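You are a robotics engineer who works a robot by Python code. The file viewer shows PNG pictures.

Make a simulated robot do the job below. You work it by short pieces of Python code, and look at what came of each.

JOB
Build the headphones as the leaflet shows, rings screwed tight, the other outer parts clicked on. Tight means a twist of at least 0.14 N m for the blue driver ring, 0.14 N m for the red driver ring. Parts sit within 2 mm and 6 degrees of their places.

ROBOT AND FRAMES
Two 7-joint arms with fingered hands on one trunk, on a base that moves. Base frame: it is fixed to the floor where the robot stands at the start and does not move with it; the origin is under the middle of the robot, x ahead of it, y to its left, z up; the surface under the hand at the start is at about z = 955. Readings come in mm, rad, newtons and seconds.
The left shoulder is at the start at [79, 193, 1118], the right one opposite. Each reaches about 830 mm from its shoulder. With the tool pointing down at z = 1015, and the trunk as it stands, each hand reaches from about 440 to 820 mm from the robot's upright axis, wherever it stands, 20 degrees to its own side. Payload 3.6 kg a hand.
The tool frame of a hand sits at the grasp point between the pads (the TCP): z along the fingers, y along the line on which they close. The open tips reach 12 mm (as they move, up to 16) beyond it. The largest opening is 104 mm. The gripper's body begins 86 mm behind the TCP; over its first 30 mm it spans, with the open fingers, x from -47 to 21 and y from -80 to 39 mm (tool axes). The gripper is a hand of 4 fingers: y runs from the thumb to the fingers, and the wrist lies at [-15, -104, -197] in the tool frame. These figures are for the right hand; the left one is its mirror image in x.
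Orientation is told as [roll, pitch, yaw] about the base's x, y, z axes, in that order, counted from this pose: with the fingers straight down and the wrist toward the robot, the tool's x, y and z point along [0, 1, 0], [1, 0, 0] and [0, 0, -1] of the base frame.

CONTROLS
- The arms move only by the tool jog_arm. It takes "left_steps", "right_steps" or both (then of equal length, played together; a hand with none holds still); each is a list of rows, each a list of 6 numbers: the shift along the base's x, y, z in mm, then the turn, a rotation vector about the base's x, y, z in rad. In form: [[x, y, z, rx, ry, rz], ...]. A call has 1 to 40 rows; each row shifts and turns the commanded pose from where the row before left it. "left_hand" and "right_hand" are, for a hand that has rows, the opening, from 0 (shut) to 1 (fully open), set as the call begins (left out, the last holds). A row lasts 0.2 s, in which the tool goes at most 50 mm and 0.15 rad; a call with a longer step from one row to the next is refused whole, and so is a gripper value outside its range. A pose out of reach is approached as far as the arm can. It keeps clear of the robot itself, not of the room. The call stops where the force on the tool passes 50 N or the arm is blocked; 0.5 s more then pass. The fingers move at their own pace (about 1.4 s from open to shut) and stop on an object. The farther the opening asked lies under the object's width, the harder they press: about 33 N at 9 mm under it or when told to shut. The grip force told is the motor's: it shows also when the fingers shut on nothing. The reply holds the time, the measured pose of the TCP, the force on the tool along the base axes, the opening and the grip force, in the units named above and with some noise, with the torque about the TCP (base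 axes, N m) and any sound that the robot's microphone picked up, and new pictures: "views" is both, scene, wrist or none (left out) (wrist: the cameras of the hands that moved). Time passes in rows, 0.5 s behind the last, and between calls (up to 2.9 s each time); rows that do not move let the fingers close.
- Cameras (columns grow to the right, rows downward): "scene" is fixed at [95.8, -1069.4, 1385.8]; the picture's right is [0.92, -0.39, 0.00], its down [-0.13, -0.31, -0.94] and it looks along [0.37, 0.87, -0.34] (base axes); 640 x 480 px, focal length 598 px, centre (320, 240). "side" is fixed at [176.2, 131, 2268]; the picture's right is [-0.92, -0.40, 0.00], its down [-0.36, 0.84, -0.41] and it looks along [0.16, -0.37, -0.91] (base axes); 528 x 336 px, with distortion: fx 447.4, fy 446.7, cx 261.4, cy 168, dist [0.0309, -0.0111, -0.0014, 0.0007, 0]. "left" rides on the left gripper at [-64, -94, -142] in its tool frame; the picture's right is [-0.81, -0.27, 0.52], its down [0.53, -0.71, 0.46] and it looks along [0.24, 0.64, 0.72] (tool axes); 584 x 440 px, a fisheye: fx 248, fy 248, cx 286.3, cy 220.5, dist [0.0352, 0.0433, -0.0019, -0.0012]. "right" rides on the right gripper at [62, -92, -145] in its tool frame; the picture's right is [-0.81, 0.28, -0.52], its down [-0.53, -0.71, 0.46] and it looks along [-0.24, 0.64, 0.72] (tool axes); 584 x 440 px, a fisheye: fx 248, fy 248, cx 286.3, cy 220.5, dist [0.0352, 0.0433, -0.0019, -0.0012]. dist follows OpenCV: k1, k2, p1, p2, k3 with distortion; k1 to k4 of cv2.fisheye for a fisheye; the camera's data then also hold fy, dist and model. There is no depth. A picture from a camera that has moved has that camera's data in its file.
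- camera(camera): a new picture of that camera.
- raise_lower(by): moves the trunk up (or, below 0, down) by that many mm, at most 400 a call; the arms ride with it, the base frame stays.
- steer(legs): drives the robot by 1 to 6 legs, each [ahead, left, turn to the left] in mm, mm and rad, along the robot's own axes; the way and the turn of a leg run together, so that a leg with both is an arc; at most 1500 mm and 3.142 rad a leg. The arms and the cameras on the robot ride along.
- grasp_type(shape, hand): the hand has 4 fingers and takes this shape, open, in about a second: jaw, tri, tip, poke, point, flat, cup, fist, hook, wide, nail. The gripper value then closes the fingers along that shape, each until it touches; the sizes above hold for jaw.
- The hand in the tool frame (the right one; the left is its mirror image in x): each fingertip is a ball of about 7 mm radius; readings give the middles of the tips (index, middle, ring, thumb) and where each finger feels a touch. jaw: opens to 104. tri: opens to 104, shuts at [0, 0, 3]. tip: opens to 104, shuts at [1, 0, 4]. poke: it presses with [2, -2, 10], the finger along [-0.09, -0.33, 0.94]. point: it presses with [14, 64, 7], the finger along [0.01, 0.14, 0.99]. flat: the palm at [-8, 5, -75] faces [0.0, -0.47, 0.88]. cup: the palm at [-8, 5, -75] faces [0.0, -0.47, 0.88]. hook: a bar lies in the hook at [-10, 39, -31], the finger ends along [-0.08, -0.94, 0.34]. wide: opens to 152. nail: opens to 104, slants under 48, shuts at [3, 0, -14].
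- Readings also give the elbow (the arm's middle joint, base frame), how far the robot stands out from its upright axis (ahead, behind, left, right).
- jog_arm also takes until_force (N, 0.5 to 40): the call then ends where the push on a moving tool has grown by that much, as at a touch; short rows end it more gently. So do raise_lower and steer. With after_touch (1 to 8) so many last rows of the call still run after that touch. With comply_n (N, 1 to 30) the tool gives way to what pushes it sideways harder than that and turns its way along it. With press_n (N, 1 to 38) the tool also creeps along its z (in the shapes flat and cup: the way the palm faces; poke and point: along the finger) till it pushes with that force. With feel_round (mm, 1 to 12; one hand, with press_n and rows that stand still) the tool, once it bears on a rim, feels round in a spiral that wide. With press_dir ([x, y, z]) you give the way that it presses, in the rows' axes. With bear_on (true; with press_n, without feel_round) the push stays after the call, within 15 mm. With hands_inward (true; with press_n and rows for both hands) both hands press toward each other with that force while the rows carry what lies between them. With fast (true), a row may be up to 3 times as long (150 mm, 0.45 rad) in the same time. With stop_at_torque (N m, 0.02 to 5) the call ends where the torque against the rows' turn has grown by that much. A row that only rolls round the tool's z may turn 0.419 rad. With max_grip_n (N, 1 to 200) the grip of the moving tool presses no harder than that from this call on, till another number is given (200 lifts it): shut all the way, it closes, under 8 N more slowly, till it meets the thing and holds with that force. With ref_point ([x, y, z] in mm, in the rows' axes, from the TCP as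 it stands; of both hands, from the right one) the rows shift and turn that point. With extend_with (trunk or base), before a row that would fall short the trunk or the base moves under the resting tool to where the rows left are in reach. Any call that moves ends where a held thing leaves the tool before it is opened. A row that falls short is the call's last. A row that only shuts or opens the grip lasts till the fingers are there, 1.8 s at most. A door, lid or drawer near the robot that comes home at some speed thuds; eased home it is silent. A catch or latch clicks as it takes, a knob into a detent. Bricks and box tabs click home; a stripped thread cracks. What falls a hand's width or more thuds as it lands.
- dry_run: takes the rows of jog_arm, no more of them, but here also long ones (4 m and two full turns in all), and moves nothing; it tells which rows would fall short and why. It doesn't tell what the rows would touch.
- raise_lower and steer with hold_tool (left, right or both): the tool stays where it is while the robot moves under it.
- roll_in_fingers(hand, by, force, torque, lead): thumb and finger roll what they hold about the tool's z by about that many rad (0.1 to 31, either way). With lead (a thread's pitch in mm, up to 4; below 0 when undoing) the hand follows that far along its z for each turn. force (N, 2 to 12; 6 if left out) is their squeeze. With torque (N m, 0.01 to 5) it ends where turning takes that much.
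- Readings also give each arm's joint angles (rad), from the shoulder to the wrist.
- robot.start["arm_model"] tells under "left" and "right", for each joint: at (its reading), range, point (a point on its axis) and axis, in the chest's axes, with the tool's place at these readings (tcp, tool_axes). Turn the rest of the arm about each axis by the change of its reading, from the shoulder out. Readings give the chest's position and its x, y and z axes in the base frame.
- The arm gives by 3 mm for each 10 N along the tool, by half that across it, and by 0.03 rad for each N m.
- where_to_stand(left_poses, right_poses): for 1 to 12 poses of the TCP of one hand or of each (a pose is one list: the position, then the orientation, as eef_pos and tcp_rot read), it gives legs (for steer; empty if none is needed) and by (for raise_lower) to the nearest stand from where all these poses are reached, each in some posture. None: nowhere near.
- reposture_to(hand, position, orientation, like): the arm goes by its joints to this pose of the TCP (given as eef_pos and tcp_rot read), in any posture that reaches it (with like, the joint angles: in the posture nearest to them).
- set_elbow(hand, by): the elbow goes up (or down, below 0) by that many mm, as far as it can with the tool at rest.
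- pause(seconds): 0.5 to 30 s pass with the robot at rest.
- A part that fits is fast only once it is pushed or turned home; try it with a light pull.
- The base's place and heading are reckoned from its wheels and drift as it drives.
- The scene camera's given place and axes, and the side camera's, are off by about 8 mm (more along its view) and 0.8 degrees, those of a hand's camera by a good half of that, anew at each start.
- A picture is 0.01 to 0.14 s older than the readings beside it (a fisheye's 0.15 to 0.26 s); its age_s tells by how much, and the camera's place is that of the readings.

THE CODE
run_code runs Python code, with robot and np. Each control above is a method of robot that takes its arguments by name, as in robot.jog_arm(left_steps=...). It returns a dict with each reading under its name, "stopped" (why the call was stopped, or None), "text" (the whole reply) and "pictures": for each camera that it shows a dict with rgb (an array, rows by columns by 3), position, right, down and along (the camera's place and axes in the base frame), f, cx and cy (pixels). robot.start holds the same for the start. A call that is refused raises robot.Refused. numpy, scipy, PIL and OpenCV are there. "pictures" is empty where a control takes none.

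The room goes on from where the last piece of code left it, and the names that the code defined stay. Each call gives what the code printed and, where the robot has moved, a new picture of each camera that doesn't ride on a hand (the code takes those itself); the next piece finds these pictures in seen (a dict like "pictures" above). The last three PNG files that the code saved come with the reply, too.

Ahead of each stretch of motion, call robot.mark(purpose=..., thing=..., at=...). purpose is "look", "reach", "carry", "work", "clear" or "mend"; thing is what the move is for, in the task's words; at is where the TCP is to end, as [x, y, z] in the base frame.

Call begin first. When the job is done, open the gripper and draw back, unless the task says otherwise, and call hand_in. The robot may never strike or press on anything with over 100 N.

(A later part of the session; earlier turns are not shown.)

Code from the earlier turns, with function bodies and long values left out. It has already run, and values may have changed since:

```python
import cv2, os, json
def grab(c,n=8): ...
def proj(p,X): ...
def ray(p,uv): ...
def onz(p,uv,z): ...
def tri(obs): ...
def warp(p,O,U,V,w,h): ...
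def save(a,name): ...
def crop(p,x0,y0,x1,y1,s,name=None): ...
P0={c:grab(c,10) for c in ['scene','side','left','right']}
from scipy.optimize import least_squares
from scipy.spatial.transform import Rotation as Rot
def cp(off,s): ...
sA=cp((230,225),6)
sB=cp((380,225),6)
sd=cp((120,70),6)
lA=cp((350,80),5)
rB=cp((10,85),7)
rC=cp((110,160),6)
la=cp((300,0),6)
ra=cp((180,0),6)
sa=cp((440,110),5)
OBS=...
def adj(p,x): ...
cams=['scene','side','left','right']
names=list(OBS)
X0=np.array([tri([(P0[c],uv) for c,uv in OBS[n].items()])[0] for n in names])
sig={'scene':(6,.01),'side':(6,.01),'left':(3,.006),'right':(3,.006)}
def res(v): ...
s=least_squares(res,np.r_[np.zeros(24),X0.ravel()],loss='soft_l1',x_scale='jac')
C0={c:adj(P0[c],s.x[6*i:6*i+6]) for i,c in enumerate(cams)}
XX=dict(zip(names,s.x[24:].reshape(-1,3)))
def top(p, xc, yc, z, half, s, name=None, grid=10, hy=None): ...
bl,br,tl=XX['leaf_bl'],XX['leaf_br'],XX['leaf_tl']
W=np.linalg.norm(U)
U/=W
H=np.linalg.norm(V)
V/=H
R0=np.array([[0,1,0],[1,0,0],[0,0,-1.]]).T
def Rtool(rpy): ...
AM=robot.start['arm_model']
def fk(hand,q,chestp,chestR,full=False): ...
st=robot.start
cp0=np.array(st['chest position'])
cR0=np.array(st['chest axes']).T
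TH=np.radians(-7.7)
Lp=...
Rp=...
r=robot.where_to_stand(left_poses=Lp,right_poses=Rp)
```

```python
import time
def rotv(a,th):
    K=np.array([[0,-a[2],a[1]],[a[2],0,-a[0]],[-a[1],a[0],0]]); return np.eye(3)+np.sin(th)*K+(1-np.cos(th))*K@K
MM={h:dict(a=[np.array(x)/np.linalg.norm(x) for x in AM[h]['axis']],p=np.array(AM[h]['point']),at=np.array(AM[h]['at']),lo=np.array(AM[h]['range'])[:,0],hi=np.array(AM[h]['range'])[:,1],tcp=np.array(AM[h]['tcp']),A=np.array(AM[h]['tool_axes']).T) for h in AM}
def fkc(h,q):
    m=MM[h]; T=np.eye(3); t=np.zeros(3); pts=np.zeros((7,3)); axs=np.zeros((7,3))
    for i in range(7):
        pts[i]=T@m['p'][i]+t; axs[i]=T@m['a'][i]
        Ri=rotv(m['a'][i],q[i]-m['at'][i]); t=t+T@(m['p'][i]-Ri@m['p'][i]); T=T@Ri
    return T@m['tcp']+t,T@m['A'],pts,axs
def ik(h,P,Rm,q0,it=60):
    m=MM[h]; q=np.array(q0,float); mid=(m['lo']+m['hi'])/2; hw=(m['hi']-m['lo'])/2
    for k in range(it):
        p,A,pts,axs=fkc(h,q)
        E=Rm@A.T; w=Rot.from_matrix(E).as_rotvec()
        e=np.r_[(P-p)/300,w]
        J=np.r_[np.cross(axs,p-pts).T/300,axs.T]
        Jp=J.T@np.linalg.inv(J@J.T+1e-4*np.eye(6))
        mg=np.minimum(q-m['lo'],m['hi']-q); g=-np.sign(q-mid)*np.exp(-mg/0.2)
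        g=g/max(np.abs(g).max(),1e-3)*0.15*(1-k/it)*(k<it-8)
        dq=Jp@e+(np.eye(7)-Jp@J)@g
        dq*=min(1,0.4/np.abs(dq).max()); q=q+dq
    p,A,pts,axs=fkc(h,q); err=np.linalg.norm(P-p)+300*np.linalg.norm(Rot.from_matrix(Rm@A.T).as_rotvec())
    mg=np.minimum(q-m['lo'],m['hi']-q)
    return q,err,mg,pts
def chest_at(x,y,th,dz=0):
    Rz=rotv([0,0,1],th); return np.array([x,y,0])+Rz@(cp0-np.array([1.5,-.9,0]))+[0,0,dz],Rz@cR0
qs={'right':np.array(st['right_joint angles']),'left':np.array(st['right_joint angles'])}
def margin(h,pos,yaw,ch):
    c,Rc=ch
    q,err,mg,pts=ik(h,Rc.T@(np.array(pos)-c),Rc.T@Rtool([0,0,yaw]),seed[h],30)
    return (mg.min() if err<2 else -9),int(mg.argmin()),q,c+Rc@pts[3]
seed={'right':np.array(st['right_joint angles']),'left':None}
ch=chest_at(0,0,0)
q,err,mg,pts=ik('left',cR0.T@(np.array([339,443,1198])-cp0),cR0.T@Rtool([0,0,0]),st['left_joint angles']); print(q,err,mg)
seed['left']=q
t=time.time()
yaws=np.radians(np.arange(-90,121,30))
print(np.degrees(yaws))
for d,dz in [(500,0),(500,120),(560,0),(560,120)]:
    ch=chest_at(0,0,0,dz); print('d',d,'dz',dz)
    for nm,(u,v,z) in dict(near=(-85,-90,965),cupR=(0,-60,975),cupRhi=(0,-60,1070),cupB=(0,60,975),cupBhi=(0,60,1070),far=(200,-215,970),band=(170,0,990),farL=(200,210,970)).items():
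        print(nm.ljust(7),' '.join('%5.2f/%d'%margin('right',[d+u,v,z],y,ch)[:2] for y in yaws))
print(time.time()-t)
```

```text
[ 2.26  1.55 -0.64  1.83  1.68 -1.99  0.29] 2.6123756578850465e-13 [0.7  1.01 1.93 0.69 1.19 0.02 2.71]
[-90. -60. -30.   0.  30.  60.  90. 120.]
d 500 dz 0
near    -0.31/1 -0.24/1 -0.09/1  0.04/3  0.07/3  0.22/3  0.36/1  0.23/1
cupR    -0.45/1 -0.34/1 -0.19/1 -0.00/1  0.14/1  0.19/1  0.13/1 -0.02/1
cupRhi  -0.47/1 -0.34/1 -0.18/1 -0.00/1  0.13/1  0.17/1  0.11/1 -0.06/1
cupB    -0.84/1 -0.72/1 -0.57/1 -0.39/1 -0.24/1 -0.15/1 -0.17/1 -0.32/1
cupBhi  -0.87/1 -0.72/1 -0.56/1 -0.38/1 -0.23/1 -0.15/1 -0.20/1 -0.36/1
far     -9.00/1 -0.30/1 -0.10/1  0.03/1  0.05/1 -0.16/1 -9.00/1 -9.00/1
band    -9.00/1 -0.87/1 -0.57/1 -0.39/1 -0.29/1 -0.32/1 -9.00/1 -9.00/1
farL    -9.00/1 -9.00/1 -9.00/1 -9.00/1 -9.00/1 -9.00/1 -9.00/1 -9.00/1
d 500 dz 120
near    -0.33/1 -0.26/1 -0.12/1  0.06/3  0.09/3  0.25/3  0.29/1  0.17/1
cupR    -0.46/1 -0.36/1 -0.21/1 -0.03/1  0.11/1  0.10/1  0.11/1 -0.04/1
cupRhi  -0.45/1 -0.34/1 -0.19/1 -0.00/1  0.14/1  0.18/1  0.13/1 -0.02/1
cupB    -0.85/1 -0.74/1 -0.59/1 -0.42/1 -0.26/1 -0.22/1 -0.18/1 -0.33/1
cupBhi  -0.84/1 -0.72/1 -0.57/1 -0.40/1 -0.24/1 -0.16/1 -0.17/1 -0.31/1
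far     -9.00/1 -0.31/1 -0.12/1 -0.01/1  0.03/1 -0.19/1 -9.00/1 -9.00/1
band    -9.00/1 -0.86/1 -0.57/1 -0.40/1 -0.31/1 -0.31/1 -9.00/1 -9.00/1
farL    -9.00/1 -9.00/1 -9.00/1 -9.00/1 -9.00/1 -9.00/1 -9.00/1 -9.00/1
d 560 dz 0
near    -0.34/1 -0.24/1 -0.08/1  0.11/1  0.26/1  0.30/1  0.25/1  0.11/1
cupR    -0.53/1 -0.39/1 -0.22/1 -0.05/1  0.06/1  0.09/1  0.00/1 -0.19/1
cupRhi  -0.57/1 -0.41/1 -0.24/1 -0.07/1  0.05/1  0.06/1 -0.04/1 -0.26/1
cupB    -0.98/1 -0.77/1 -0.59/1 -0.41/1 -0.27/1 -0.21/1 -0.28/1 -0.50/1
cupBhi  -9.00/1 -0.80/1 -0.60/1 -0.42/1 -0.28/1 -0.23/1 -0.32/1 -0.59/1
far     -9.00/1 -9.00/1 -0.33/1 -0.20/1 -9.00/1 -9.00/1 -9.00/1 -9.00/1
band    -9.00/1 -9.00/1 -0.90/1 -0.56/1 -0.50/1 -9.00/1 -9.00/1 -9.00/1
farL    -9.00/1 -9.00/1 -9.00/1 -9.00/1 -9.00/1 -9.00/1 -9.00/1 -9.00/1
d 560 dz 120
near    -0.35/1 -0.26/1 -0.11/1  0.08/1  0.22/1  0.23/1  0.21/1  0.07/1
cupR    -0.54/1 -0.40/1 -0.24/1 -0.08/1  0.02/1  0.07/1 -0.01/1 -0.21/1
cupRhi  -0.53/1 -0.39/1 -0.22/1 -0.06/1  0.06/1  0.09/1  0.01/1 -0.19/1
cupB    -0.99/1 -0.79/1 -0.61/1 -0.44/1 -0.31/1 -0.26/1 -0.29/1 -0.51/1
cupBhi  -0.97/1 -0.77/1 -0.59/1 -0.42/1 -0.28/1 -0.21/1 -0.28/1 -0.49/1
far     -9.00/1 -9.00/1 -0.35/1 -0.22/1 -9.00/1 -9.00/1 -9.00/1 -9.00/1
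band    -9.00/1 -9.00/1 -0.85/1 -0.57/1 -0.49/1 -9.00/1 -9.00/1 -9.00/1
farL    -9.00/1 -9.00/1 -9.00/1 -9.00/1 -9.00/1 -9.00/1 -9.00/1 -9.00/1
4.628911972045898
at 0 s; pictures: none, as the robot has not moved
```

```python
seeds=[np.array(x) for x in [[2.5,0.3,-1.07,1.6,1.35,-2,1.2],[1.6,0.6,-0.4,1.6,1.35,-1.7,0.5],[1.2,1.0,0.3,1.8,1.5,-1.6,0.3],[0.5,1.58,1.1,1.8,1.7,-1.9,0.3]]]
def margin(h,pos,yaw,ch):
    c,Rc=ch; best=None
    for sd_ in seeds[:3]:
        q,err,mg,pts=ik(h,Rc.T@(np.array(pos)-c),Rc.T@Rtool([0,0,yaw]),sd_,24)
        o=((mg.min() if err<2 else -9),int(mg.argmin()),q,c+Rc@pts[3])
        if best is None or o[0]>best[0]: best=o
    return best
print(np.degrees(yaws))
for d,dz in [(500,0),(500,120),(560,0),(560,120)]:
    ch=chest_at(0,0,0,dz); print('d',d,'dz',dz)
    for nm,(u,v,z) in dict(near=(-85,-90,965),cupR=(0,-60,975),cupRhi=(0,-60,1070),cupB=(0,60,975),cupBhi=(0,60,1070),far=(200,-215,970),band=(170,0,990),farL=(200,210,970)).items():
        print(nm.ljust(7),' '.join('%5.2f/%d'%margin('right',[d+u,v,z],y,ch)[:2] for y in yaws), margin('right',[d+u,v,z],0,ch)[2:])
```

```text
[-90. -60. -30.   0.  30.  60.  90. 120.]
d 500 dz 0
near    -0.13/6  0.04/5  0.14/3  0.04/3  0.07/3  0.22/3  0.44/3  0.48/5 (array([ 1.85,  0.72, -1.1 ,  2.48,  0.99, -1.93,  1.48]), array([ 324.09, -376.59, 1063.21]))
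cupR    -0.12/5  0.09/5  0.29/5  0.38/3  0.41/3  0.58/3  0.70/5  0.41/5 (array([ 2.28,  0.66, -1.56,  2.13,  1.09, -1.53,  1.48]), array([ 339.06, -358.57, 1159.53]))
cupRhi  -0.24/5 -0.01/5  0.20/5  0.40/5  0.52/3  0.67/5  0.54/5  0.25/5 (array([ 2.47,  0.63, -1.46,  2.02,  1.32, -1.61,  1.37]), array([ 329.5 , -351.43, 1212.56]))
cupB    -0.15/5  0.07/5  0.30/5  0.49/5  0.59/3  0.70/3  0.80/5  0.53/5 (array([ 2.37,  0.26, -1.66,  1.89,  1.15, -1.52,  1.66]), array([ 377.56, -243.15, 1192.36]))
cupBhi  -0.27/5 -0.02/5  0.22/5  0.41/5  0.59/5  0.71/0  0.65/5  0.37/5 (array([ 2.53,  0.25, -1.53,  1.78,  1.34, -1.6 ,  1.52]), array([ 361.84, -241.15, 1239.99]))
far     -9.00/5  0.36/5  0.58/5  0.78/5  0.84/5  0.42/3 -9.00/3 -9.00/3 (array([ 2.08,  0.66, -1.32,  1.25,  1.11, -1.23,  0.6 ]), array([ 342.05, -359.04, 1113.43]))
band    -9.00/5  0.14/1  0.45/5  0.65/1  0.72/1  0.65/1 -9.00/3 -9.00/3 (array([ 2.22,  0.25, -1.5 ,  1.24,  1.08, -1.34,  1.02]), array([ 385.75, -238.75, 1149.88]))
farL    -9.00/1 -9.00/1 -9.00/1 -9.00/1 -9.00/1 -9.00/1 -9.00/3 -9.00/1 (array([ 2.18, -0.55, -1.47,  0.18,  1.02, -1.16,  0.82]), array([ 327.63,   -2.31, 1134.39]))
d 500 dz 120
near    -0.17/6  0.08/5  0.17/3  0.06/3  0.09/3  0.25/3  0.46/3  0.66/5 (array([ 1.18,  0.63, -0.91,  2.45,  0.38, -1.89,  1.14]), array([ 248.16, -356.69, 1033.7 ]))
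cupR    -0.00/5  0.17/5  0.34/5  0.39/3  0.42/3  0.58/3  0.83/3  0.57/5 (array([ 1.94,  0.66, -1.6 ,  2.12,  0.73, -1.48,  1.52]), array([ 338.32, -358.15, 1190.01]))
cupRhi  -0.09/5  0.11/5  0.30/5  0.37/3  0.40/3  0.56/3  0.74/5  0.45/5 (array([ 2.21,  0.66, -1.56,  2.14,  1.02, -1.53,  1.49]), array([ 340.98, -359.16, 1260.98]))
cupB    -0.02/5  0.16/5  0.35/5  0.54/5  0.59/3  0.71/3  0.82/1  0.67/1 (array([ 2.1 ,  0.25, -1.76,  1.88,  0.85, -1.47,  1.74]), array([ 387.15, -239.17, 1226.43]))
cupBhi  -0.12/5  0.10/5  0.32/5  0.50/5  0.57/3  0.69/3  0.82/1  0.56/5 (array([ 2.33,  0.26, -1.69,  1.9 ,  1.09, -1.5 ,  1.68]), array([ 381.01, -242.47, 1297.36]))
far     -9.00/3  0.51/5  0.73/5  0.97/5  0.99/3  0.36/3 -9.00/3 -9.00/3 (array([ 1.84,  0.65, -1.31,  1.23,  0.96, -1.04,  0.65]), array([ 335.22, -356.6 , 1171.44]))
band    -9.00/3  0.16/1  0.47/1  0.65/1  0.73/1  0.66/1 -9.00/3 -9.00/3 (array([ 1.98,  0.25, -1.51,  1.25,  0.87, -1.22,  1.1 ]), array([ 384.34, -240.55, 1196.17]))
farL    -9.00/1 -9.00/1 -9.00/1 -9.00/1 -9.00/1 -9.00/1 -9.00/1 -9.00/1 (array([ 1.95, -0.43, -1.61,  0.42,  0.89, -1.09,  1.05]), array([ 344.75,  -33.39, 1191.09]))
d 560 dz 0
near    -0.11/5  0.07/5  0.26/5  0.25/3  0.29/3  0.46/3  0.69/3  0.42/5 (array([ 2.17,  0.78, -1.46,  2.26,  1.05, -1.6 ,  1.46]), array([ 320.27, -388.56, 1133.45]))
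cupR    -0.09/5  0.13/5  0.35/5  0.56/5  0.66/3  0.83/5  0.65/5  0.30/5 (array([ 2.25,  0.6 , -1.55,  1.89,  1.08, -1.45,  1.32]), array([ 349.04, -343.46, 1153.38]))
cupRhi  -0.20/5  0.04/5  0.26/5  0.46/5  0.63/5  0.67/5  0.48/5  0.13/5 (array([ 2.42,  0.57, -1.47,  1.78,  1.27, -1.55,  1.21]), array([ 343.41, -333.8 , 1202.31]))
cupB    -0.11/5  0.11/5  0.34/5  0.55/5  0.75/5  0.79/1  0.70/1  0.39/5 (array([ 2.31,  0.24, -1.62,  1.66,  1.11, -1.46,  1.46]), array([ 382.78, -235.12, 1174.18]))
cupBhi  -9.00/5  0.01/5  0.26/5  0.46/5  0.64/5  0.71/0  0.59/5  0.21/5 (array([ 2.46,  0.21, -1.52,  1.55,  1.27, -1.55,  1.33]), array([ 370.55, -228.1 , 1222.97]))
far     -9.00/5 -9.00/3  0.63/3  0.70/3 -9.00/3 -9.00/3 -9.00/5 -9.00/5 (array([ 2.1 ,  0.4 , -1.25,  0.73,  1.13, -1.14,  0.33]), array([ 375.75, -287.64, 1120.22]))
band    -9.00/5 -9.00/1  0.09/1  0.45/1  0.49/1 -9.00/3 -9.00/3 -9.00/5 (array([ 2.18,  0.05, -1.39,  0.75,  1.06, -1.25,  0.74]), array([ 389.89, -176.88, 1141.8 ]))
farL    -9.00/1 -9.00/1 -9.00/1 -9.00/1 -9.00/1 -9.00/1 -9.00/1 -9.00/3 (array([ 2.14, -0.55, -1.45,  0.1 ,  0.97, -1.12,  0.75]), array([ 329.38,   -4.1 , 1126.29]))
d 560 dz 120
near    -0.01/5  0.15/5  0.30/5  0.27/3  0.31/3  0.48/3  0.71/3  0.59/5 (array([ 1.44,  0.69, -1.09,  2.24,  0.53, -1.69,  1.22]), array([ 284.72, -370.73, 1086.18]))
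cupR     0.05/5  0.23/5  0.42/5  0.63/3  0.67/3  0.86/3  0.82/5  0.47/5 (array([ 1.98,  0.6 , -1.6 ,  1.88,  0.79, -1.35,  1.39]), array([ 348.65, -342.85, 1196.83]))
cupRhi  -0.06/5  0.15/5  0.36/5  0.58/5  0.65/3  0.84/3  0.69/5  0.34/5 (array([ 2.2 ,  0.61, -1.57,  1.9 ,  1.02, -1.42,  1.34]), array([ 350.01, -344.39, 1259.2 ]))
cupB     0.04/5  0.21/5  0.41/5  0.62/5  0.77/1  0.79/1  0.70/1  0.48/1 (array([ 2.05,  0.23, -1.68,  1.65,  0.83, -1.39,  1.53]), array([ 387.  , -233.56, 1210.63]))
cupBhi  -0.08/5  0.13/5  0.36/5  0.57/5  0.77/1  0.79/1  0.70/1  0.43/5 (array([ 2.26,  0.24, -1.64,  1.67,  1.06, -1.44,  1.49]), array([ 385.17, -235.5 , 1278.81]))
far     -9.00/5 -9.00/3  0.59/3  0.67/3 -9.00/3 -9.00/3 -9.00/3 -9.00/3 (array([ 1.91,  0.39, -1.28,  0.7 ,  1.07, -0.93,  0.36]), array([ 371.54, -284.35, 1181.81]))
band    -9.00/5 -9.00/1  0.15/1  0.46/1  0.50/1 -9.00/3 -9.00/3 -9.00/3 (array([ 1.98,  0.06, -1.44,  0.78,  0.93, -1.08,  0.83]), array([ 388.37, -180.68, 1197.49]))
farL    -9.00/1 -9.00/1 -9.00/1 -9.00/1 -9.00/1 -9.00/1 -9.00/3 -9.00/1 (array([ 1.94, -0.44, -1.6 ,  0.32,  0.88, -1.05,  0.95]), array([ 343.59,  -32.74, 1186.87]))
at 0 s; pictures: none, as the robot has not moved
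```

```python
a=top(C0['side'],50,-400,40,600,1.0,'a.png',100,700)
b=top(C0['right'],50,-400,40,600,1.0,'b.png',100,700)
crop(P0['right'],0,270,400,440,3,'c.png');
```

```text
at 0 s; pictures: a.png, b.png, c.png
```

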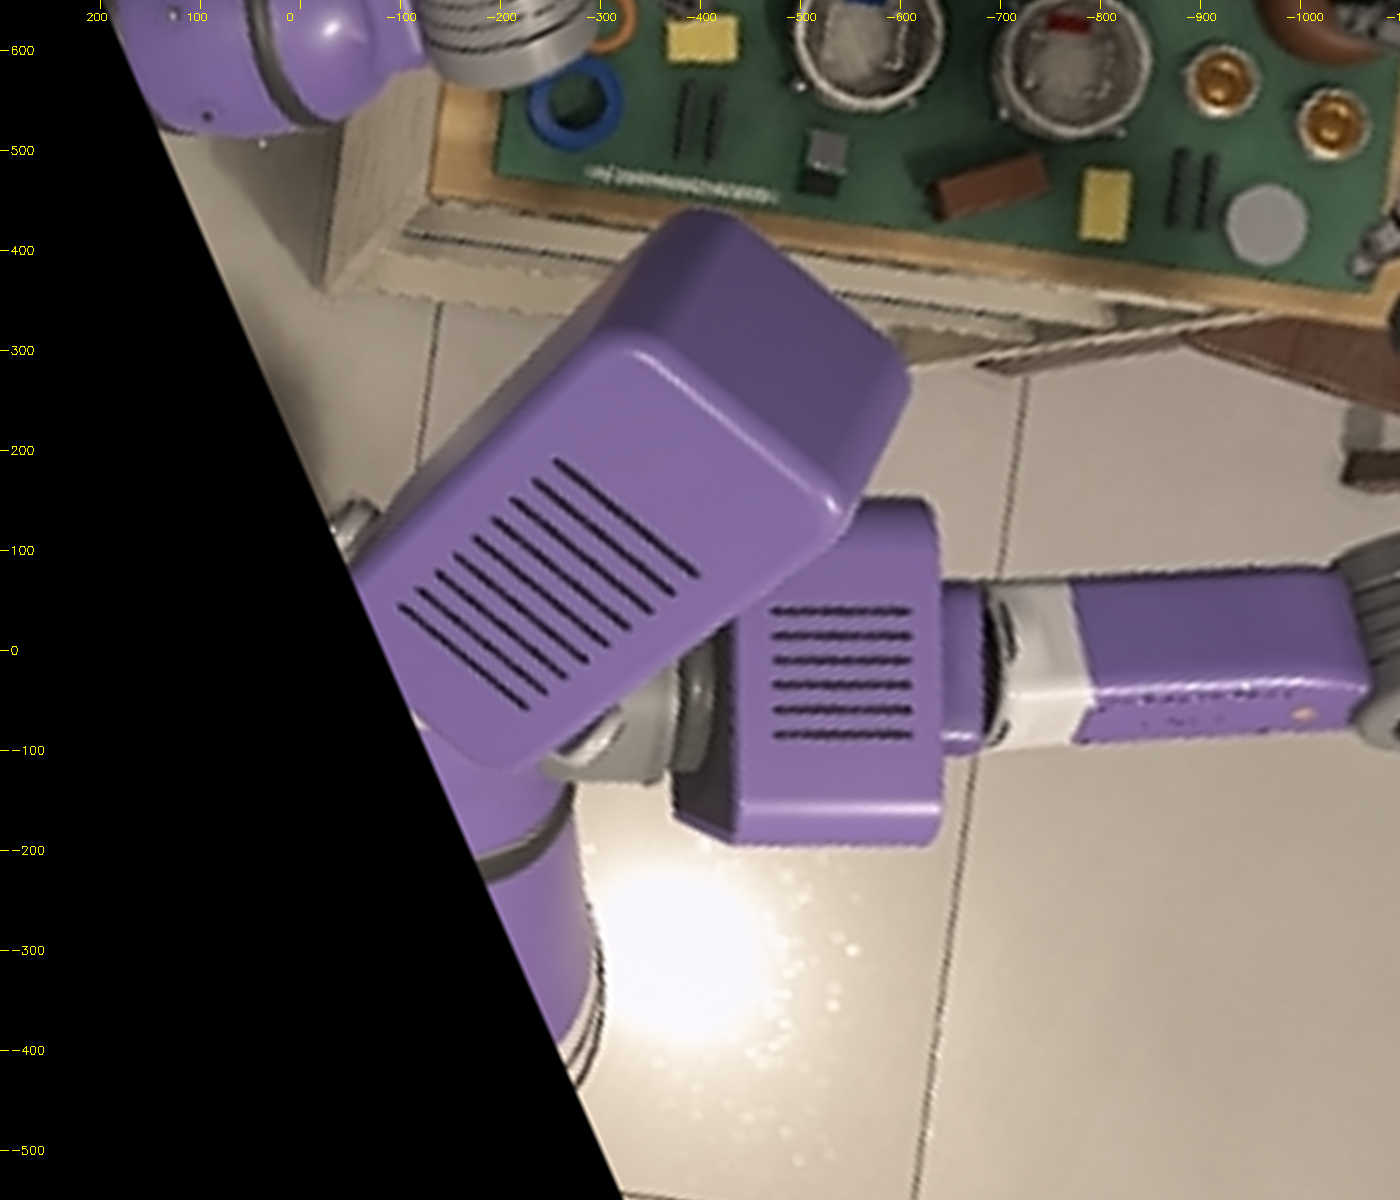

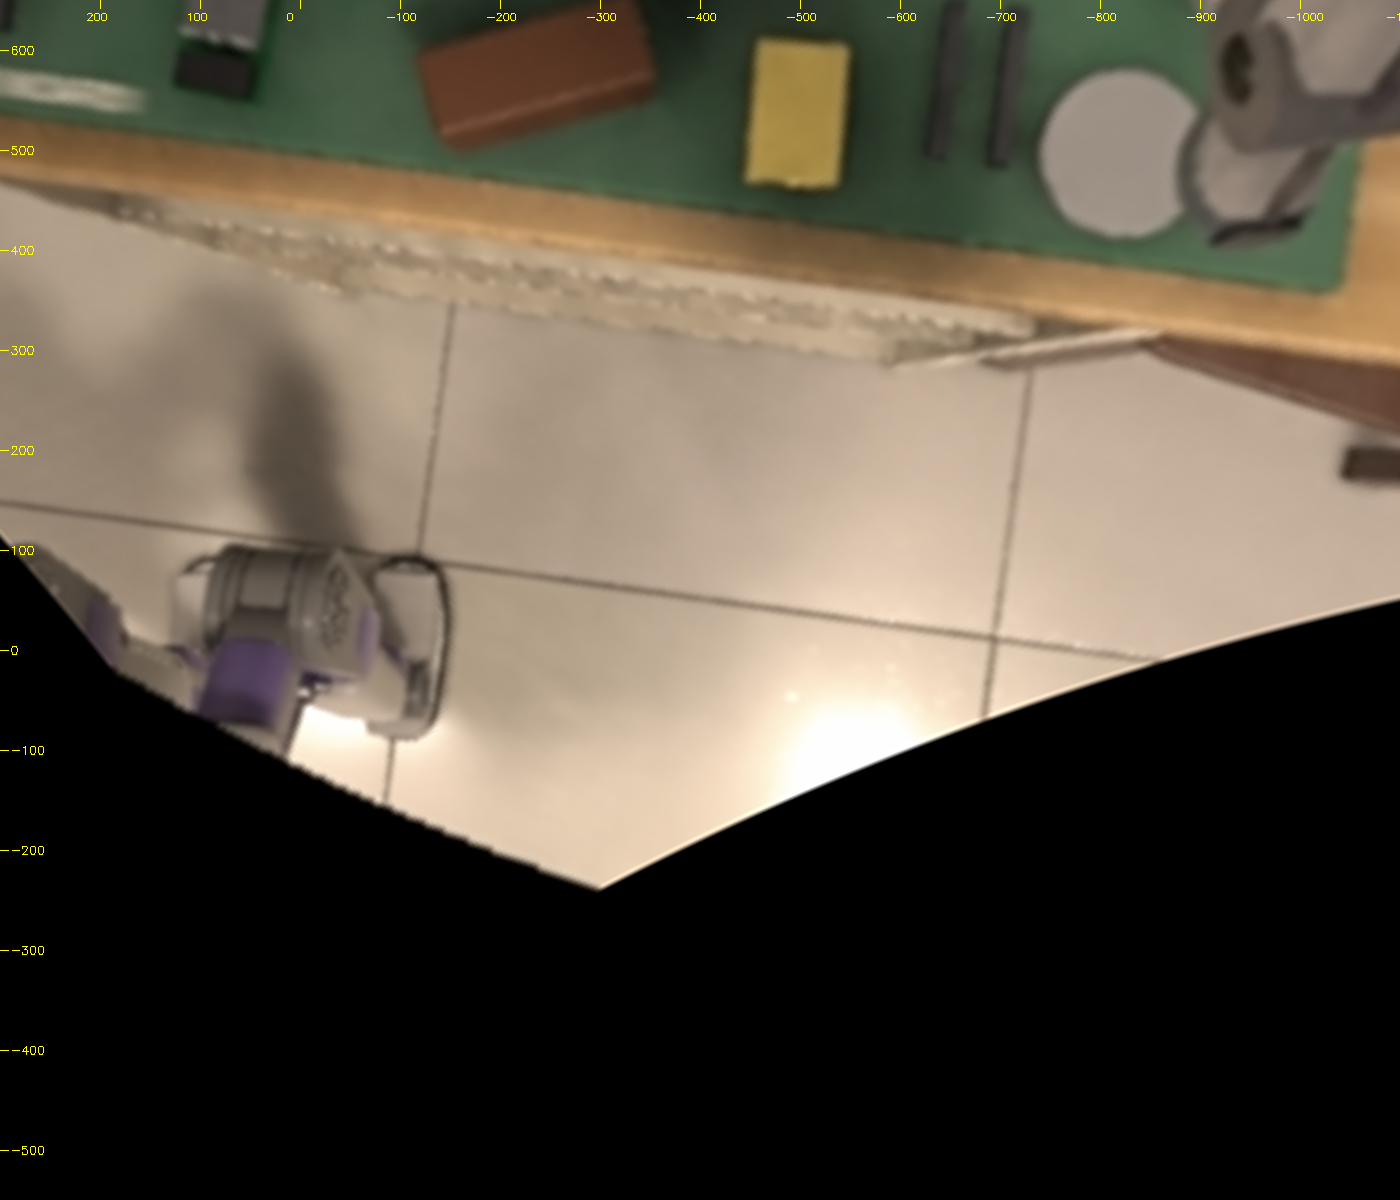

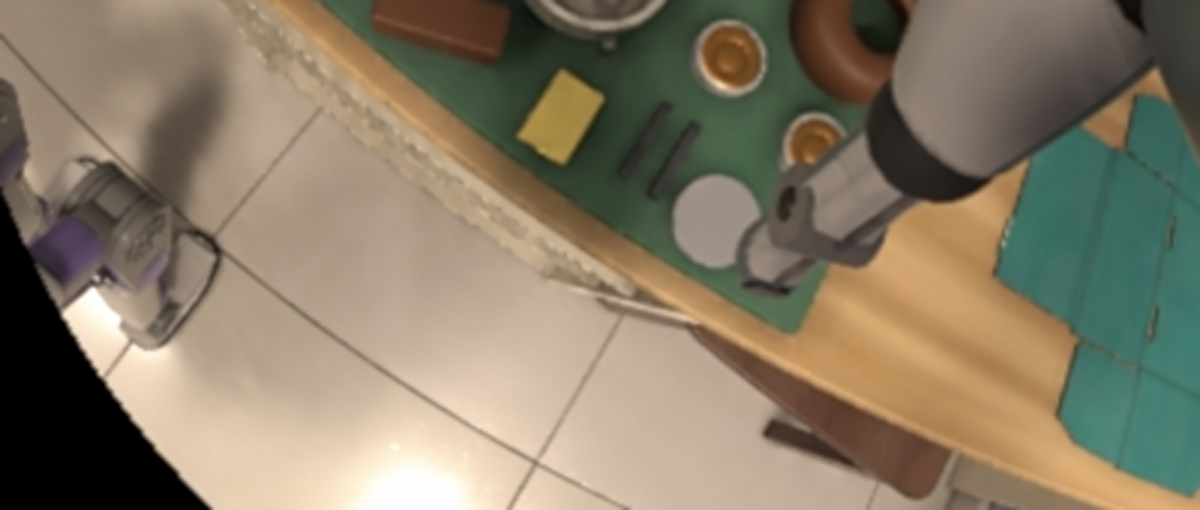

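```python
robot.mark(purpose="reach",thing="headphone parts on the mat",at=[380,-335,1214])
r=robot.steer(legs=[[-72,-267,-0.135]])
print(r['text'])
P1={c:grab(c,8) for c in ['scene','side','left','right']}
crop(P1['left'],0,0,584,440,2,'a.png');crop(P1['right'],0,0,584,440,2,'b.png');
```

```text
clock: 2.8
left_eef_pos: [378.4, -333.0, 1214.1]
left_tcp_rot: [0.002, 0.002, -0.136]
left_wrist_force: [0.1, -0.3, 0.3]
left_moment: [0.03, -0.02, -0.01]
left_width: 103.5
left_gripper_force: 0.1
left_shape: jaw
left_fingertips: [[-5.8, 57.9, 3.5], [11.2, 59.8, 4.2], [27.7, 59.5, -0.3], [0.2, -58.7, 2.2]]
left_joint angles: [2.536, 0.264, -1.073, 1.635, 1.354, -2.011, 1.267]
left_elbow: [295.5, -63.4, 1254.5]
right_eef_pos: [184.0, -746.3, 1197.2]
right_tcp_rot: [0.001, 0.0, -0.135]
right_wrist_force: [-0.4, -0.6, 0.2]
right_moment: [0.01, -0.03, -0.02]
right_width: 103.8
right_gripper_force: 0.1
right_shape: jaw
right_fingertips: [[5.5, 57.7, 3.3], [-11.0, 58.4, 4.0], [-27.8, 58.6, -0.6], [0.5, -59.7, 1.5]]
right_joint angles: [0.51, 1.583, 1.098, 1.82, 1.689, -1.963, 0.284]
right_elbow: [-65.7, -772.9, 1148.3]
trunk travel left (down, up): [-350.0, 186.0]
robot x, y, heading: [-87.6, -262.9, -0.142]
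stands out: [550.0, 274.0, 318.0, 569.0]
chest position: [-28.6, -269.3, 1128.6]
chest axes: [[0.8437, -0.1158, -0.5241], [0.1363, 0.9907, 0.0006], [0.5192, -0.072, 0.8516]]
at 3 s; pictures: scene, side, a.png, b.png
```

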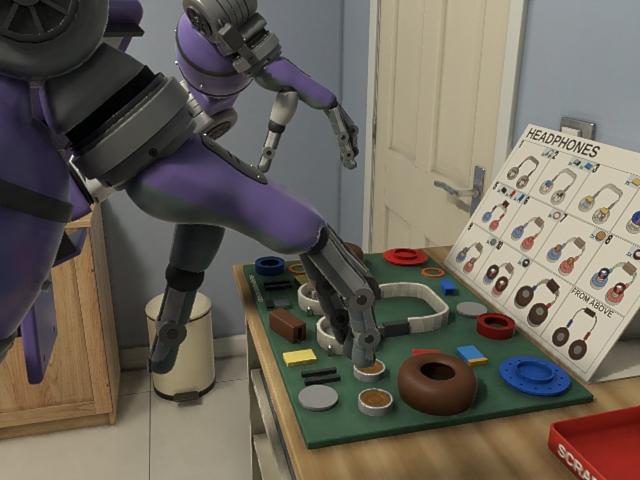

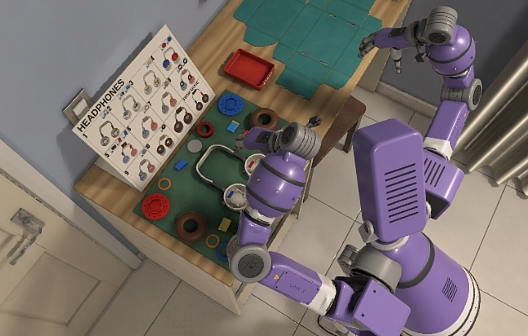

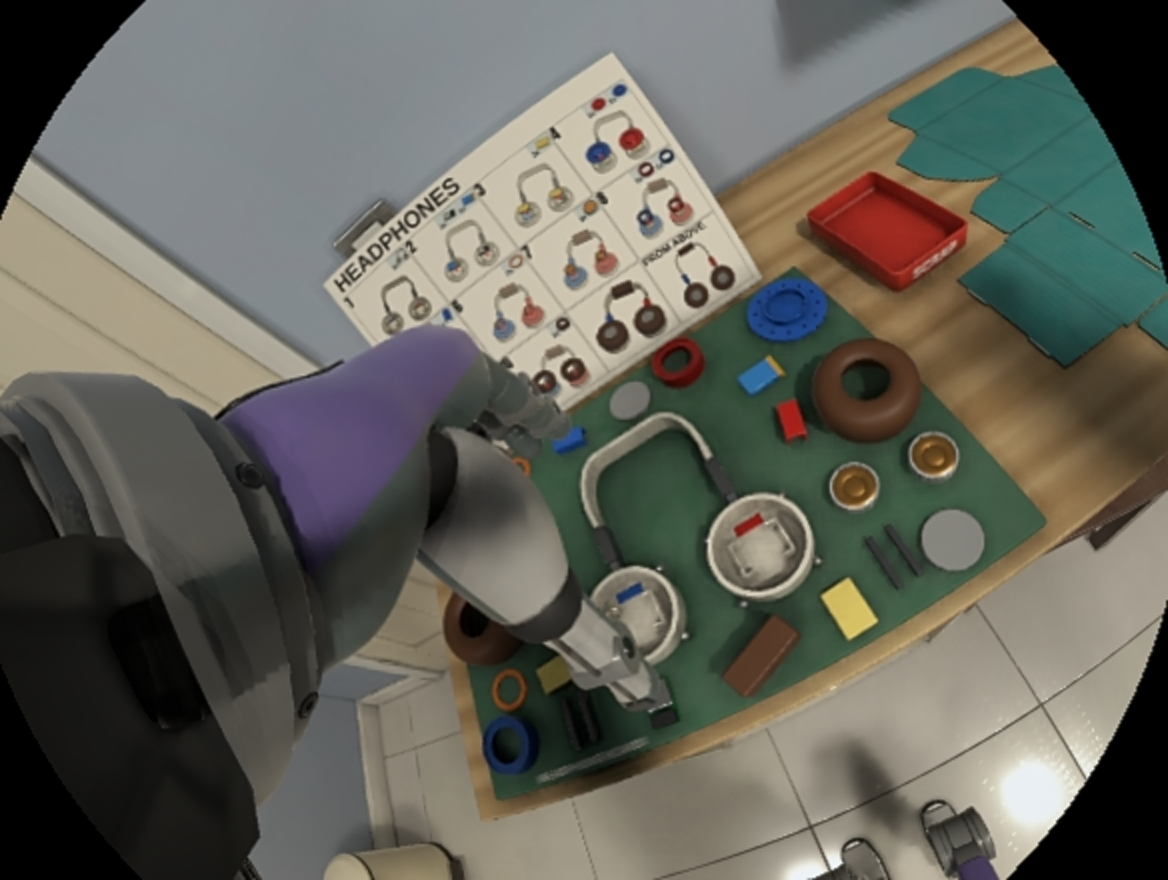

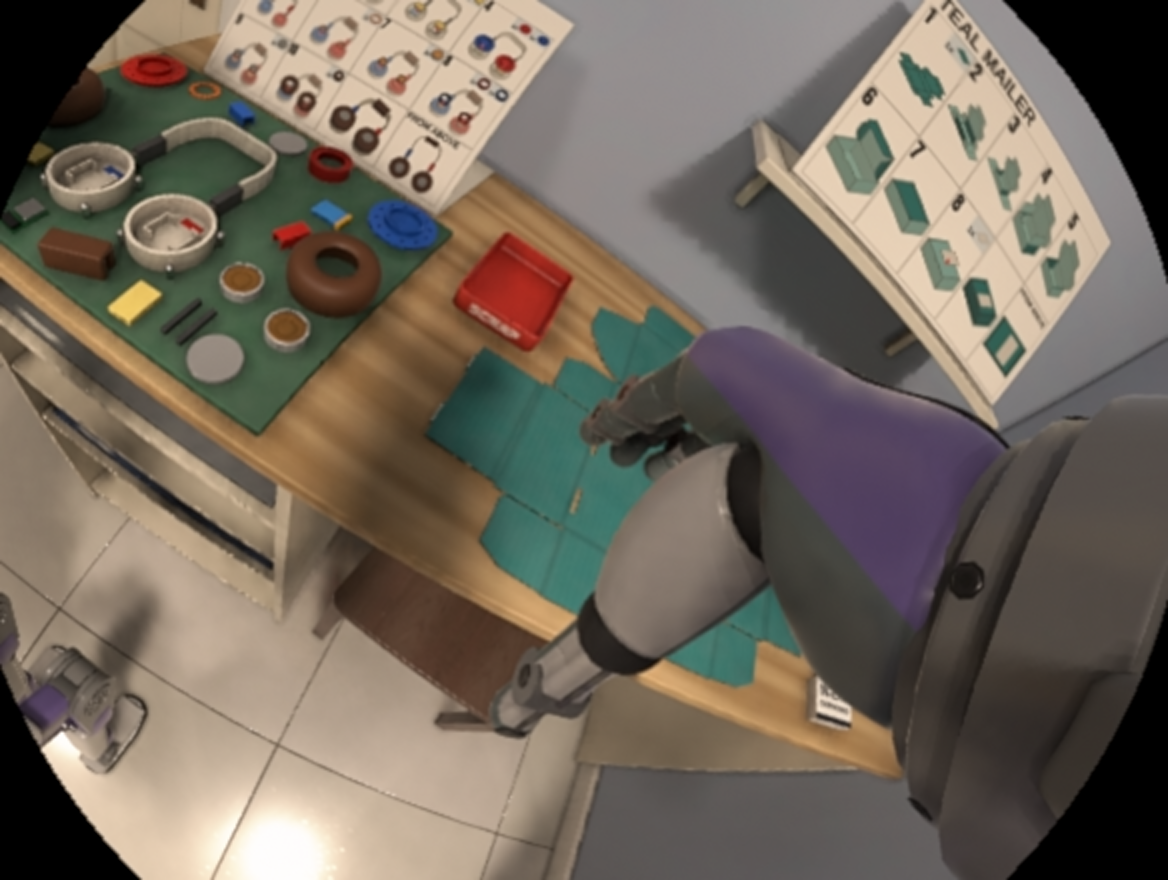

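```python
np.set_printoptions(precision=3,suppress=True,linewidth=160)
rs=[robot.camera(camera='left') for i in range(8)]
print(rs[0].keys()); print(rs[0]['text'])
for r in rs:
    p=r['pictures']['left']; print(p['position'],p['along'].tolist(),r.get('left_eef_pos'),r.get('left_tcp_rot'),r.get('clock'))
print(np.abs(rs[0]['pictures']['left']['rgb'].astype(float)-rs[1]['pictures']['left']['rgb']).mean())
```

```text
dict_keys(['stopped', 'text', 'taken', 'pictures'])
taken
[ 274.7 -384.1 1355.4] [0.6721, 0.1547, -0.7242] None None None
[ 274.7 -384.1 1355.4] [0.6721, 0.1547, -0.7242] None None None
[ 274.7 -384.1 1355.4] [0.6721, 0.1547, -0.7242] None None None
[ 274.7 -384.1 1355.4] [0.6721, 0.1547, -0.7242] None None None
[ 274.7 -384.1 1355.4] [0.6721, 0.1547, -0.7242] None None None
[ 274.7 -384.1 1355.4] [0.6721, 0.1547, -0.7242] None None None
[ 274.7 -384.1 1355.4] [0.6721, 0.1547, -0.7242] None None None
[ 274.7 -384.1 1355.4] [0.6721, 0.1547, -0.7242] None None None
4.431387505188875
at 3 s; pictures: none, as the robot has not moved
```

```python
np.set_printoptions(precision=4,suppress=True,linewidth=160)
def Rc(p): return np.stack([p['right'],p['down'],p['along']],1)
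for c in ['left','right']:
    D=Rc(P1[c])@Rc(P0[c]).T; t=P1[c]['position']-D@P0[c]['position']
    print(c,Rot.from_matrix(D).as_rotvec(),t, P1[c]['position'],P0[c]['position'])
r=robot.dry_run(right_steps=[[0,0,-10,0,0,0]]); print(r)
crop(P1['left'],290,120,530,360,5,'a.png');crop(P1['right'],0,15,240,225,5,'b.png');
```

```text
left [ 0.0022  0.     -0.1378] [ -91.3763 -257.1251    0.5269] [ 274.7 -384.1 1355.4] [ 379.8  -72.5 1355. ]
right [ 0.0016 -0.001  -0.1342] [ -88.298  -258.8938    0.4197] [ 103.2 -673.2 1341.7] [ 246.4 -382.7 1341.7]
{'stopped': None, 'text': 'every row is in reach\nright fingertips at the last pose, as now bent (base frame): [[244.0, -746.0, 1185.0], [242.0, -763.0, 1184.0], [240.0, -780.0, 1188.0], [127.0, -736.0, 1186.0]]', 'every row is in reach': '', 'right fingertips at the last pose, as now bent (base frame)': [[244.0, -746.0, 1185.0], [242.0, -763.0, 1184.0], [240.0, -780.0, 1188.0], [127.0, -736.0, 1186.0]], 'pictures': {}}
at 3 s; pictures: scene, side, a.png, b.png
```

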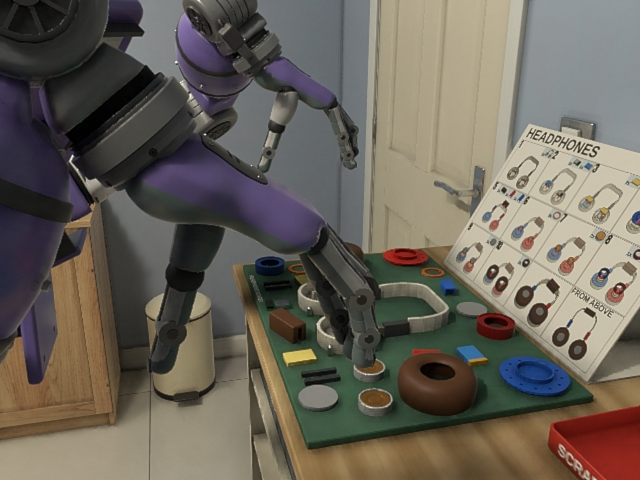

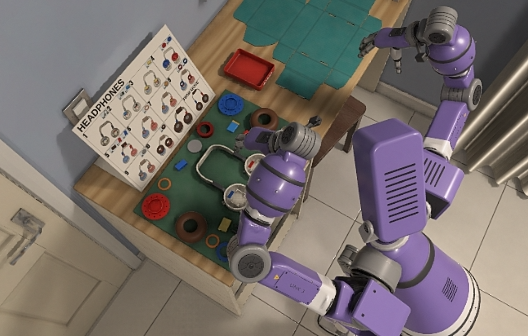

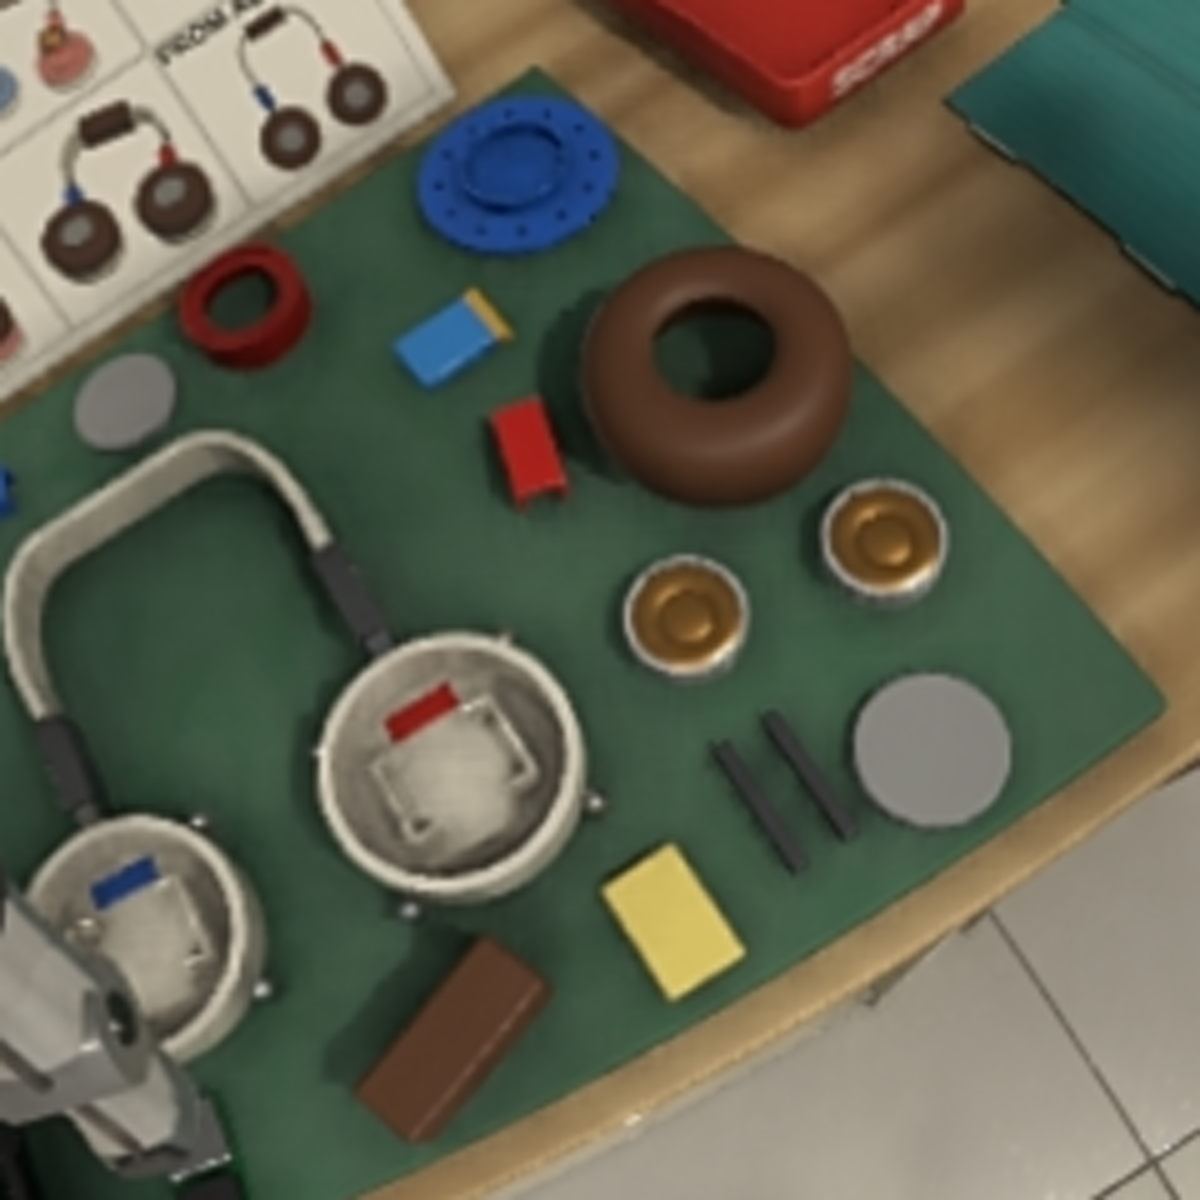

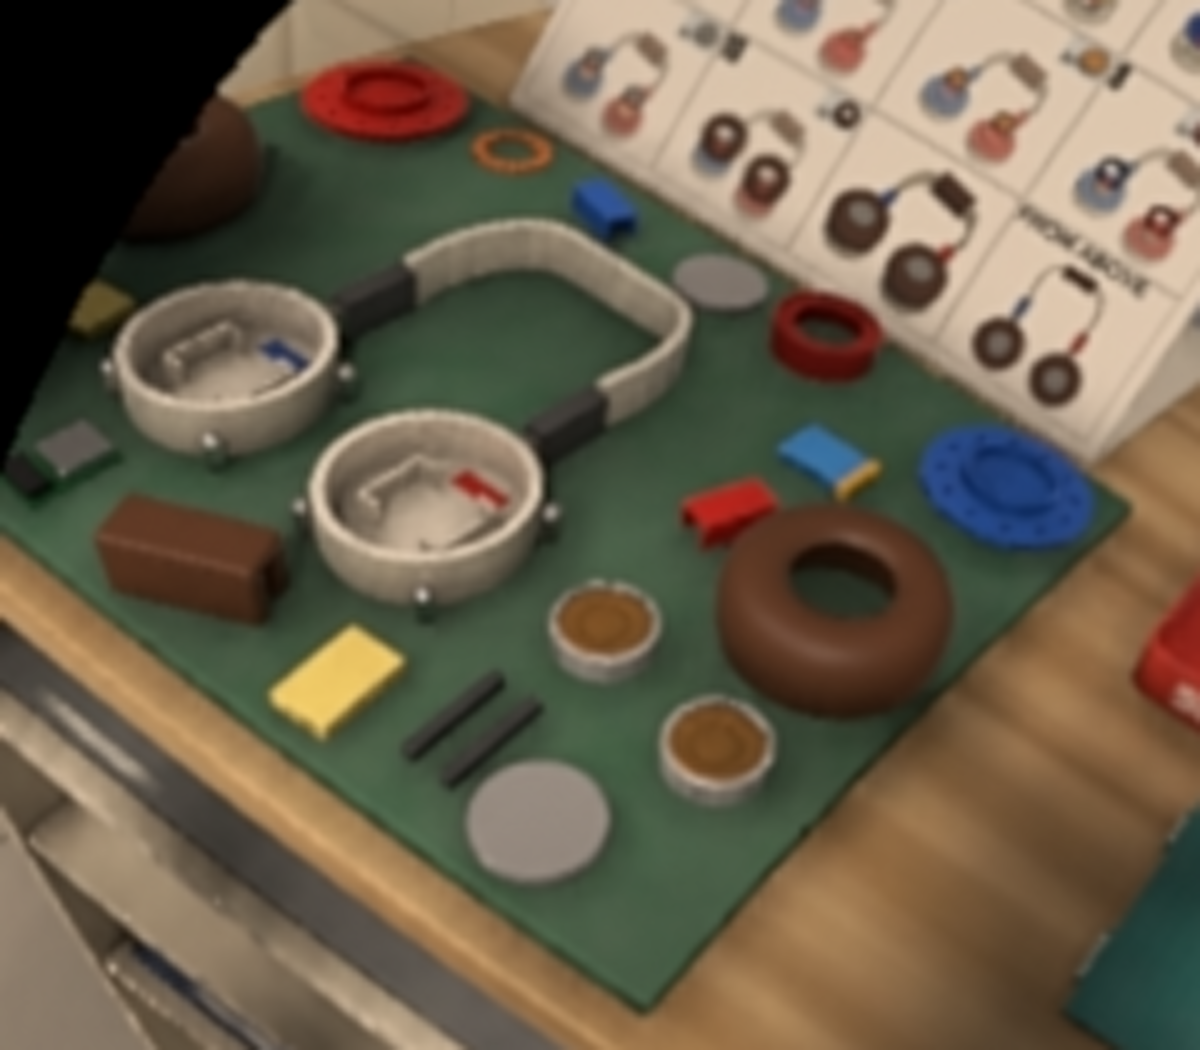

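```python
np.set_printoptions(precision=2,suppress=True,linewidth=160)
l1=cp((290,120),5); r1=cp((0,15),5)
L1=dict(M4=(535,66),M2=(1168,707),bafB=(514,166),ringR=(245,297),discF=(126,400),bat=(455,335),drv1=(686,617),drv2=(884,540),discN=(932,750),foamR=(673,921),cupR=(451,762),redmark=(422,712),bluemark=(124,882),leaf_br=(455,96))
R1=dict(M4=(1132,510),M2=(648,1008),bafB=(1010,470),ringR=(827,320),discF=(721,279),gasF=(512,150),bafR=(388,90),bat=(830,456),drv1=(604,621),drv2=(717,743),discN=(538,818),foamR=(337,676),cupR=(426,488),cupB=(229,346),leaf_bl=(513,100),leaf_br=(1092,452),shield=(73,445))
for n,v in L1.items(): OBS[n]['left1']=l1(*v)
for n,v in R1.items(): OBS[n]['right1']=r1(*v)
def setpose(p,Rm,t):
    q=dict(p); q['position']=t; q['right'],q['down'],q['along']=Rm[:,0],Rm[:,1],Rm[:,2]; return q
def orth(M):
    u,s,vt=np.linalg.svd(M); return u@vt
def rv(w): return Rot.from_rotvec(w).as_matrix()
def he_apply(p,he):
    Rm=orth(Rc(p)); return setpose(p,Rm@rv(he[3:]),p['position']+Rm@he[:3])
def mkcams(v):
    he={'left':v[0:6],'right':v[6:12]}; b=v[12:15]; Rb=rv([0,0,b[2]]); C={}
    C['scene']=adj(P0['scene'],v[15:21]); C['side']=adj(P0['side'],v[21:27])
    for i,(k,h,p) in enumerate([('left','left',P0['left']),('right','right',P0['right']),('left1','left',P1['left']),('right1','right',P1['right'])]):
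        C[k]=adj(he_apply(p,he[h]),v[27+6*i:33+6*i])
    for k in ['scene','side','left','right']:
        C[k]=setpose(C[k],Rb@Rc(C[k]),Rb@C[k]['position']+[b[0],b[1],0])
    return C
sg=np.r_[[2.5,2.5,4,.006,.006,.006]*2,4,4,.006,[6,6,6,.01,.01,.01]*2,[.5,.5,.5,.0015,.0015,.0015]*4]
def res(v):
    C=mkcams(v); X=v[51:].reshape(-1,3); r=[]
    for n,x in zip(names,X):
        for c,uv in OBS[n].items(): r+=list((proj(C[c],x)-uv)/0.25)
    zs=[X[names.index(m)][2] for m in ['M1','M2','M3','M4']]
    return np.r_[r,v[:51]/sg,(np.array(zs)-np.mean(zs))/0.2]
s=least_squares(res,np.r_[np.zeros(51),np.array([XX[n] for n in names]).ravel()],x_scale='jac')
C1=mkcams(s.x); XX=dict(zip(names,s.x[51:].reshape(-1,3))); BA1=s.x.copy()
print(s.x[:51]/sg, s.x[:15], s.cost,len(s.fun)-len(s.x))
for n in names: print(n,XX[n],np.max([np.abs(proj(C1[c],XX[n])-uv).max() for c,uv in OBS[n].items()]).round(2))
robot.mark(purpose="reach",thing="circuit board and battery",at=[355,-251,1030])
r=robot.grasp_type(shape='tip',hand='left'); r=robot.grasp_type(shape='tip',hand='right'); print(r['text'])
```

```text
[-0.68 -0.7  -1.88 -0.51  1.19  0.39 -0.57  0.03  1.51 -0.29 -0.44 -1.1  -0.27  0.13 -0.01 -1.24 -0.03 -1.21 -0.62 -0.74  0.87  0.38 -0.15 -0.05  0.38  0.6
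  0.11 -0.54 -0.25 -0.16  0.04  0.74 -0.75  0.58  0.28 -0.02 -0.5  -1.07  0.48  0.55  0.15  0.47 -0.21 -0.43  0.6  -0.52 -0.17 -0.18  0.55  1.19 -0.26] [-1.7  -1.76 -7.5  -0.    0.01  0.   -1.44  0.07  6.03 -0.   -0.   -0.01 -1.1   0.52 -0.  ] 145.24453965423677 157
M1 [349.92 -61.17 956.35] 0.24
M2 [ 280.13 -574.28  956.38] 0.72
M3 [ 703.77 -107.95  956.41] 0.35
M4 [ 635.29 -621.12  956.38] 1.21
gasN [ 439.9  -121.06  960.3 ] 0.34
gasF [ 658.48 -223.97  960.3 ] 0.14
discF [ 631.26 -379.48  963.8 ] 0.37
discN [ 318.97 -508.64  963.54] 0.46
drv1 [ 401.14 -480.03  969.43] 0.25
drv2 [ 376.51 -544.81  969.14] 0.36
cupB [ 426.43 -271.19  980.5 ] 0.39
cupR [ 410.15 -390.68  980.64] 0.49
foamL [ 426.68 -180.04  965.49] 0.2
foamR [ 330.19 -414.93  964.72] 0.14
bat [ 547.81 -495.38  965.  ] 0.43
ringB [ 388.29 -104.85  974.15] 0.43
ringR [ 624.37 -444.79  975.63] 0.73
bafR [ 645.78 -147.31  971.4 ] 0.67
bafB [ 590.36 -567.69  971.12] 0.65
leaf_bl [ 715.82 -174.26  950.49] 0.43
leaf_br [ 659.58 -588.9   951.34] 1.43
leaf_tl [ 862.19 -194.44 1212.58] 0.32
shield [ 361.38 -252.61  966.12] 0.28
bluemark [ 452.23 -274.69  964.77] 0.22
redmark [ 436.42 -393.75  964.08] 0.25
clock: 4.7
left_eef_pos: [378.7, -331.5, 1213.9]
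left_tcp_rot: [0.0, 0.002, -0.136]
left_wrist_force: [0.2, -0.5, 0.3]
left_moment: [0.02, 0.01, 0.02]
left_width: 97.5
left_gripper_force: 0.0
left_shape: tip
left_fingertips: [[-0.5, 58.1, 2.1], [8.7, -4.2, -47.3], [24.8, -6.3, -54.5], [0.2, -60.2, 0.9]]
left_joint angles: [2.536, 0.264, -1.073, 1.635, 1.354, -2.011, 1.267]
left_elbow: [295.5, -63.4, 1254.5]
right_eef_pos: [185.9, -743.7, 1197.7]
right_tcp_rot: [0.0, 0.0, -0.135]
right_wrist_force: [-0.2, -0.8, -0.7]
right_moment: [-0.02, -0.01, 0.0]
right_width: 97.6
right_gripper_force: 0.1
right_shape: tip
right_fingertips: [[-0.1, 59.1, 2.3], [-9.0, -3.1, -43.3], [-24.6, -8.3, -49.9], [0.5, -59.7, 1.5]]
right_joint angles: [0.51, 1.583, 1.098, 1.822, 1.688, -1.963, 0.284]
right_elbow: [-65.7, -772.9, 1148.3]
trunk travel left (down, up): [-350.0, 186.0]
robot x, y, heading: [-87.5, -262.7, -0.142]
stands out: [541.0, 273.0, 319.0, 569.0]
chest position: [-28.7, -268.1, 1126.9]
chest axes: [[0.8436, -0.116, -0.5243], [0.1362, 0.9907, 0.0], [0.5194, -0.0714, 0.8515]]
at 5 s; pictures: scene, side
```

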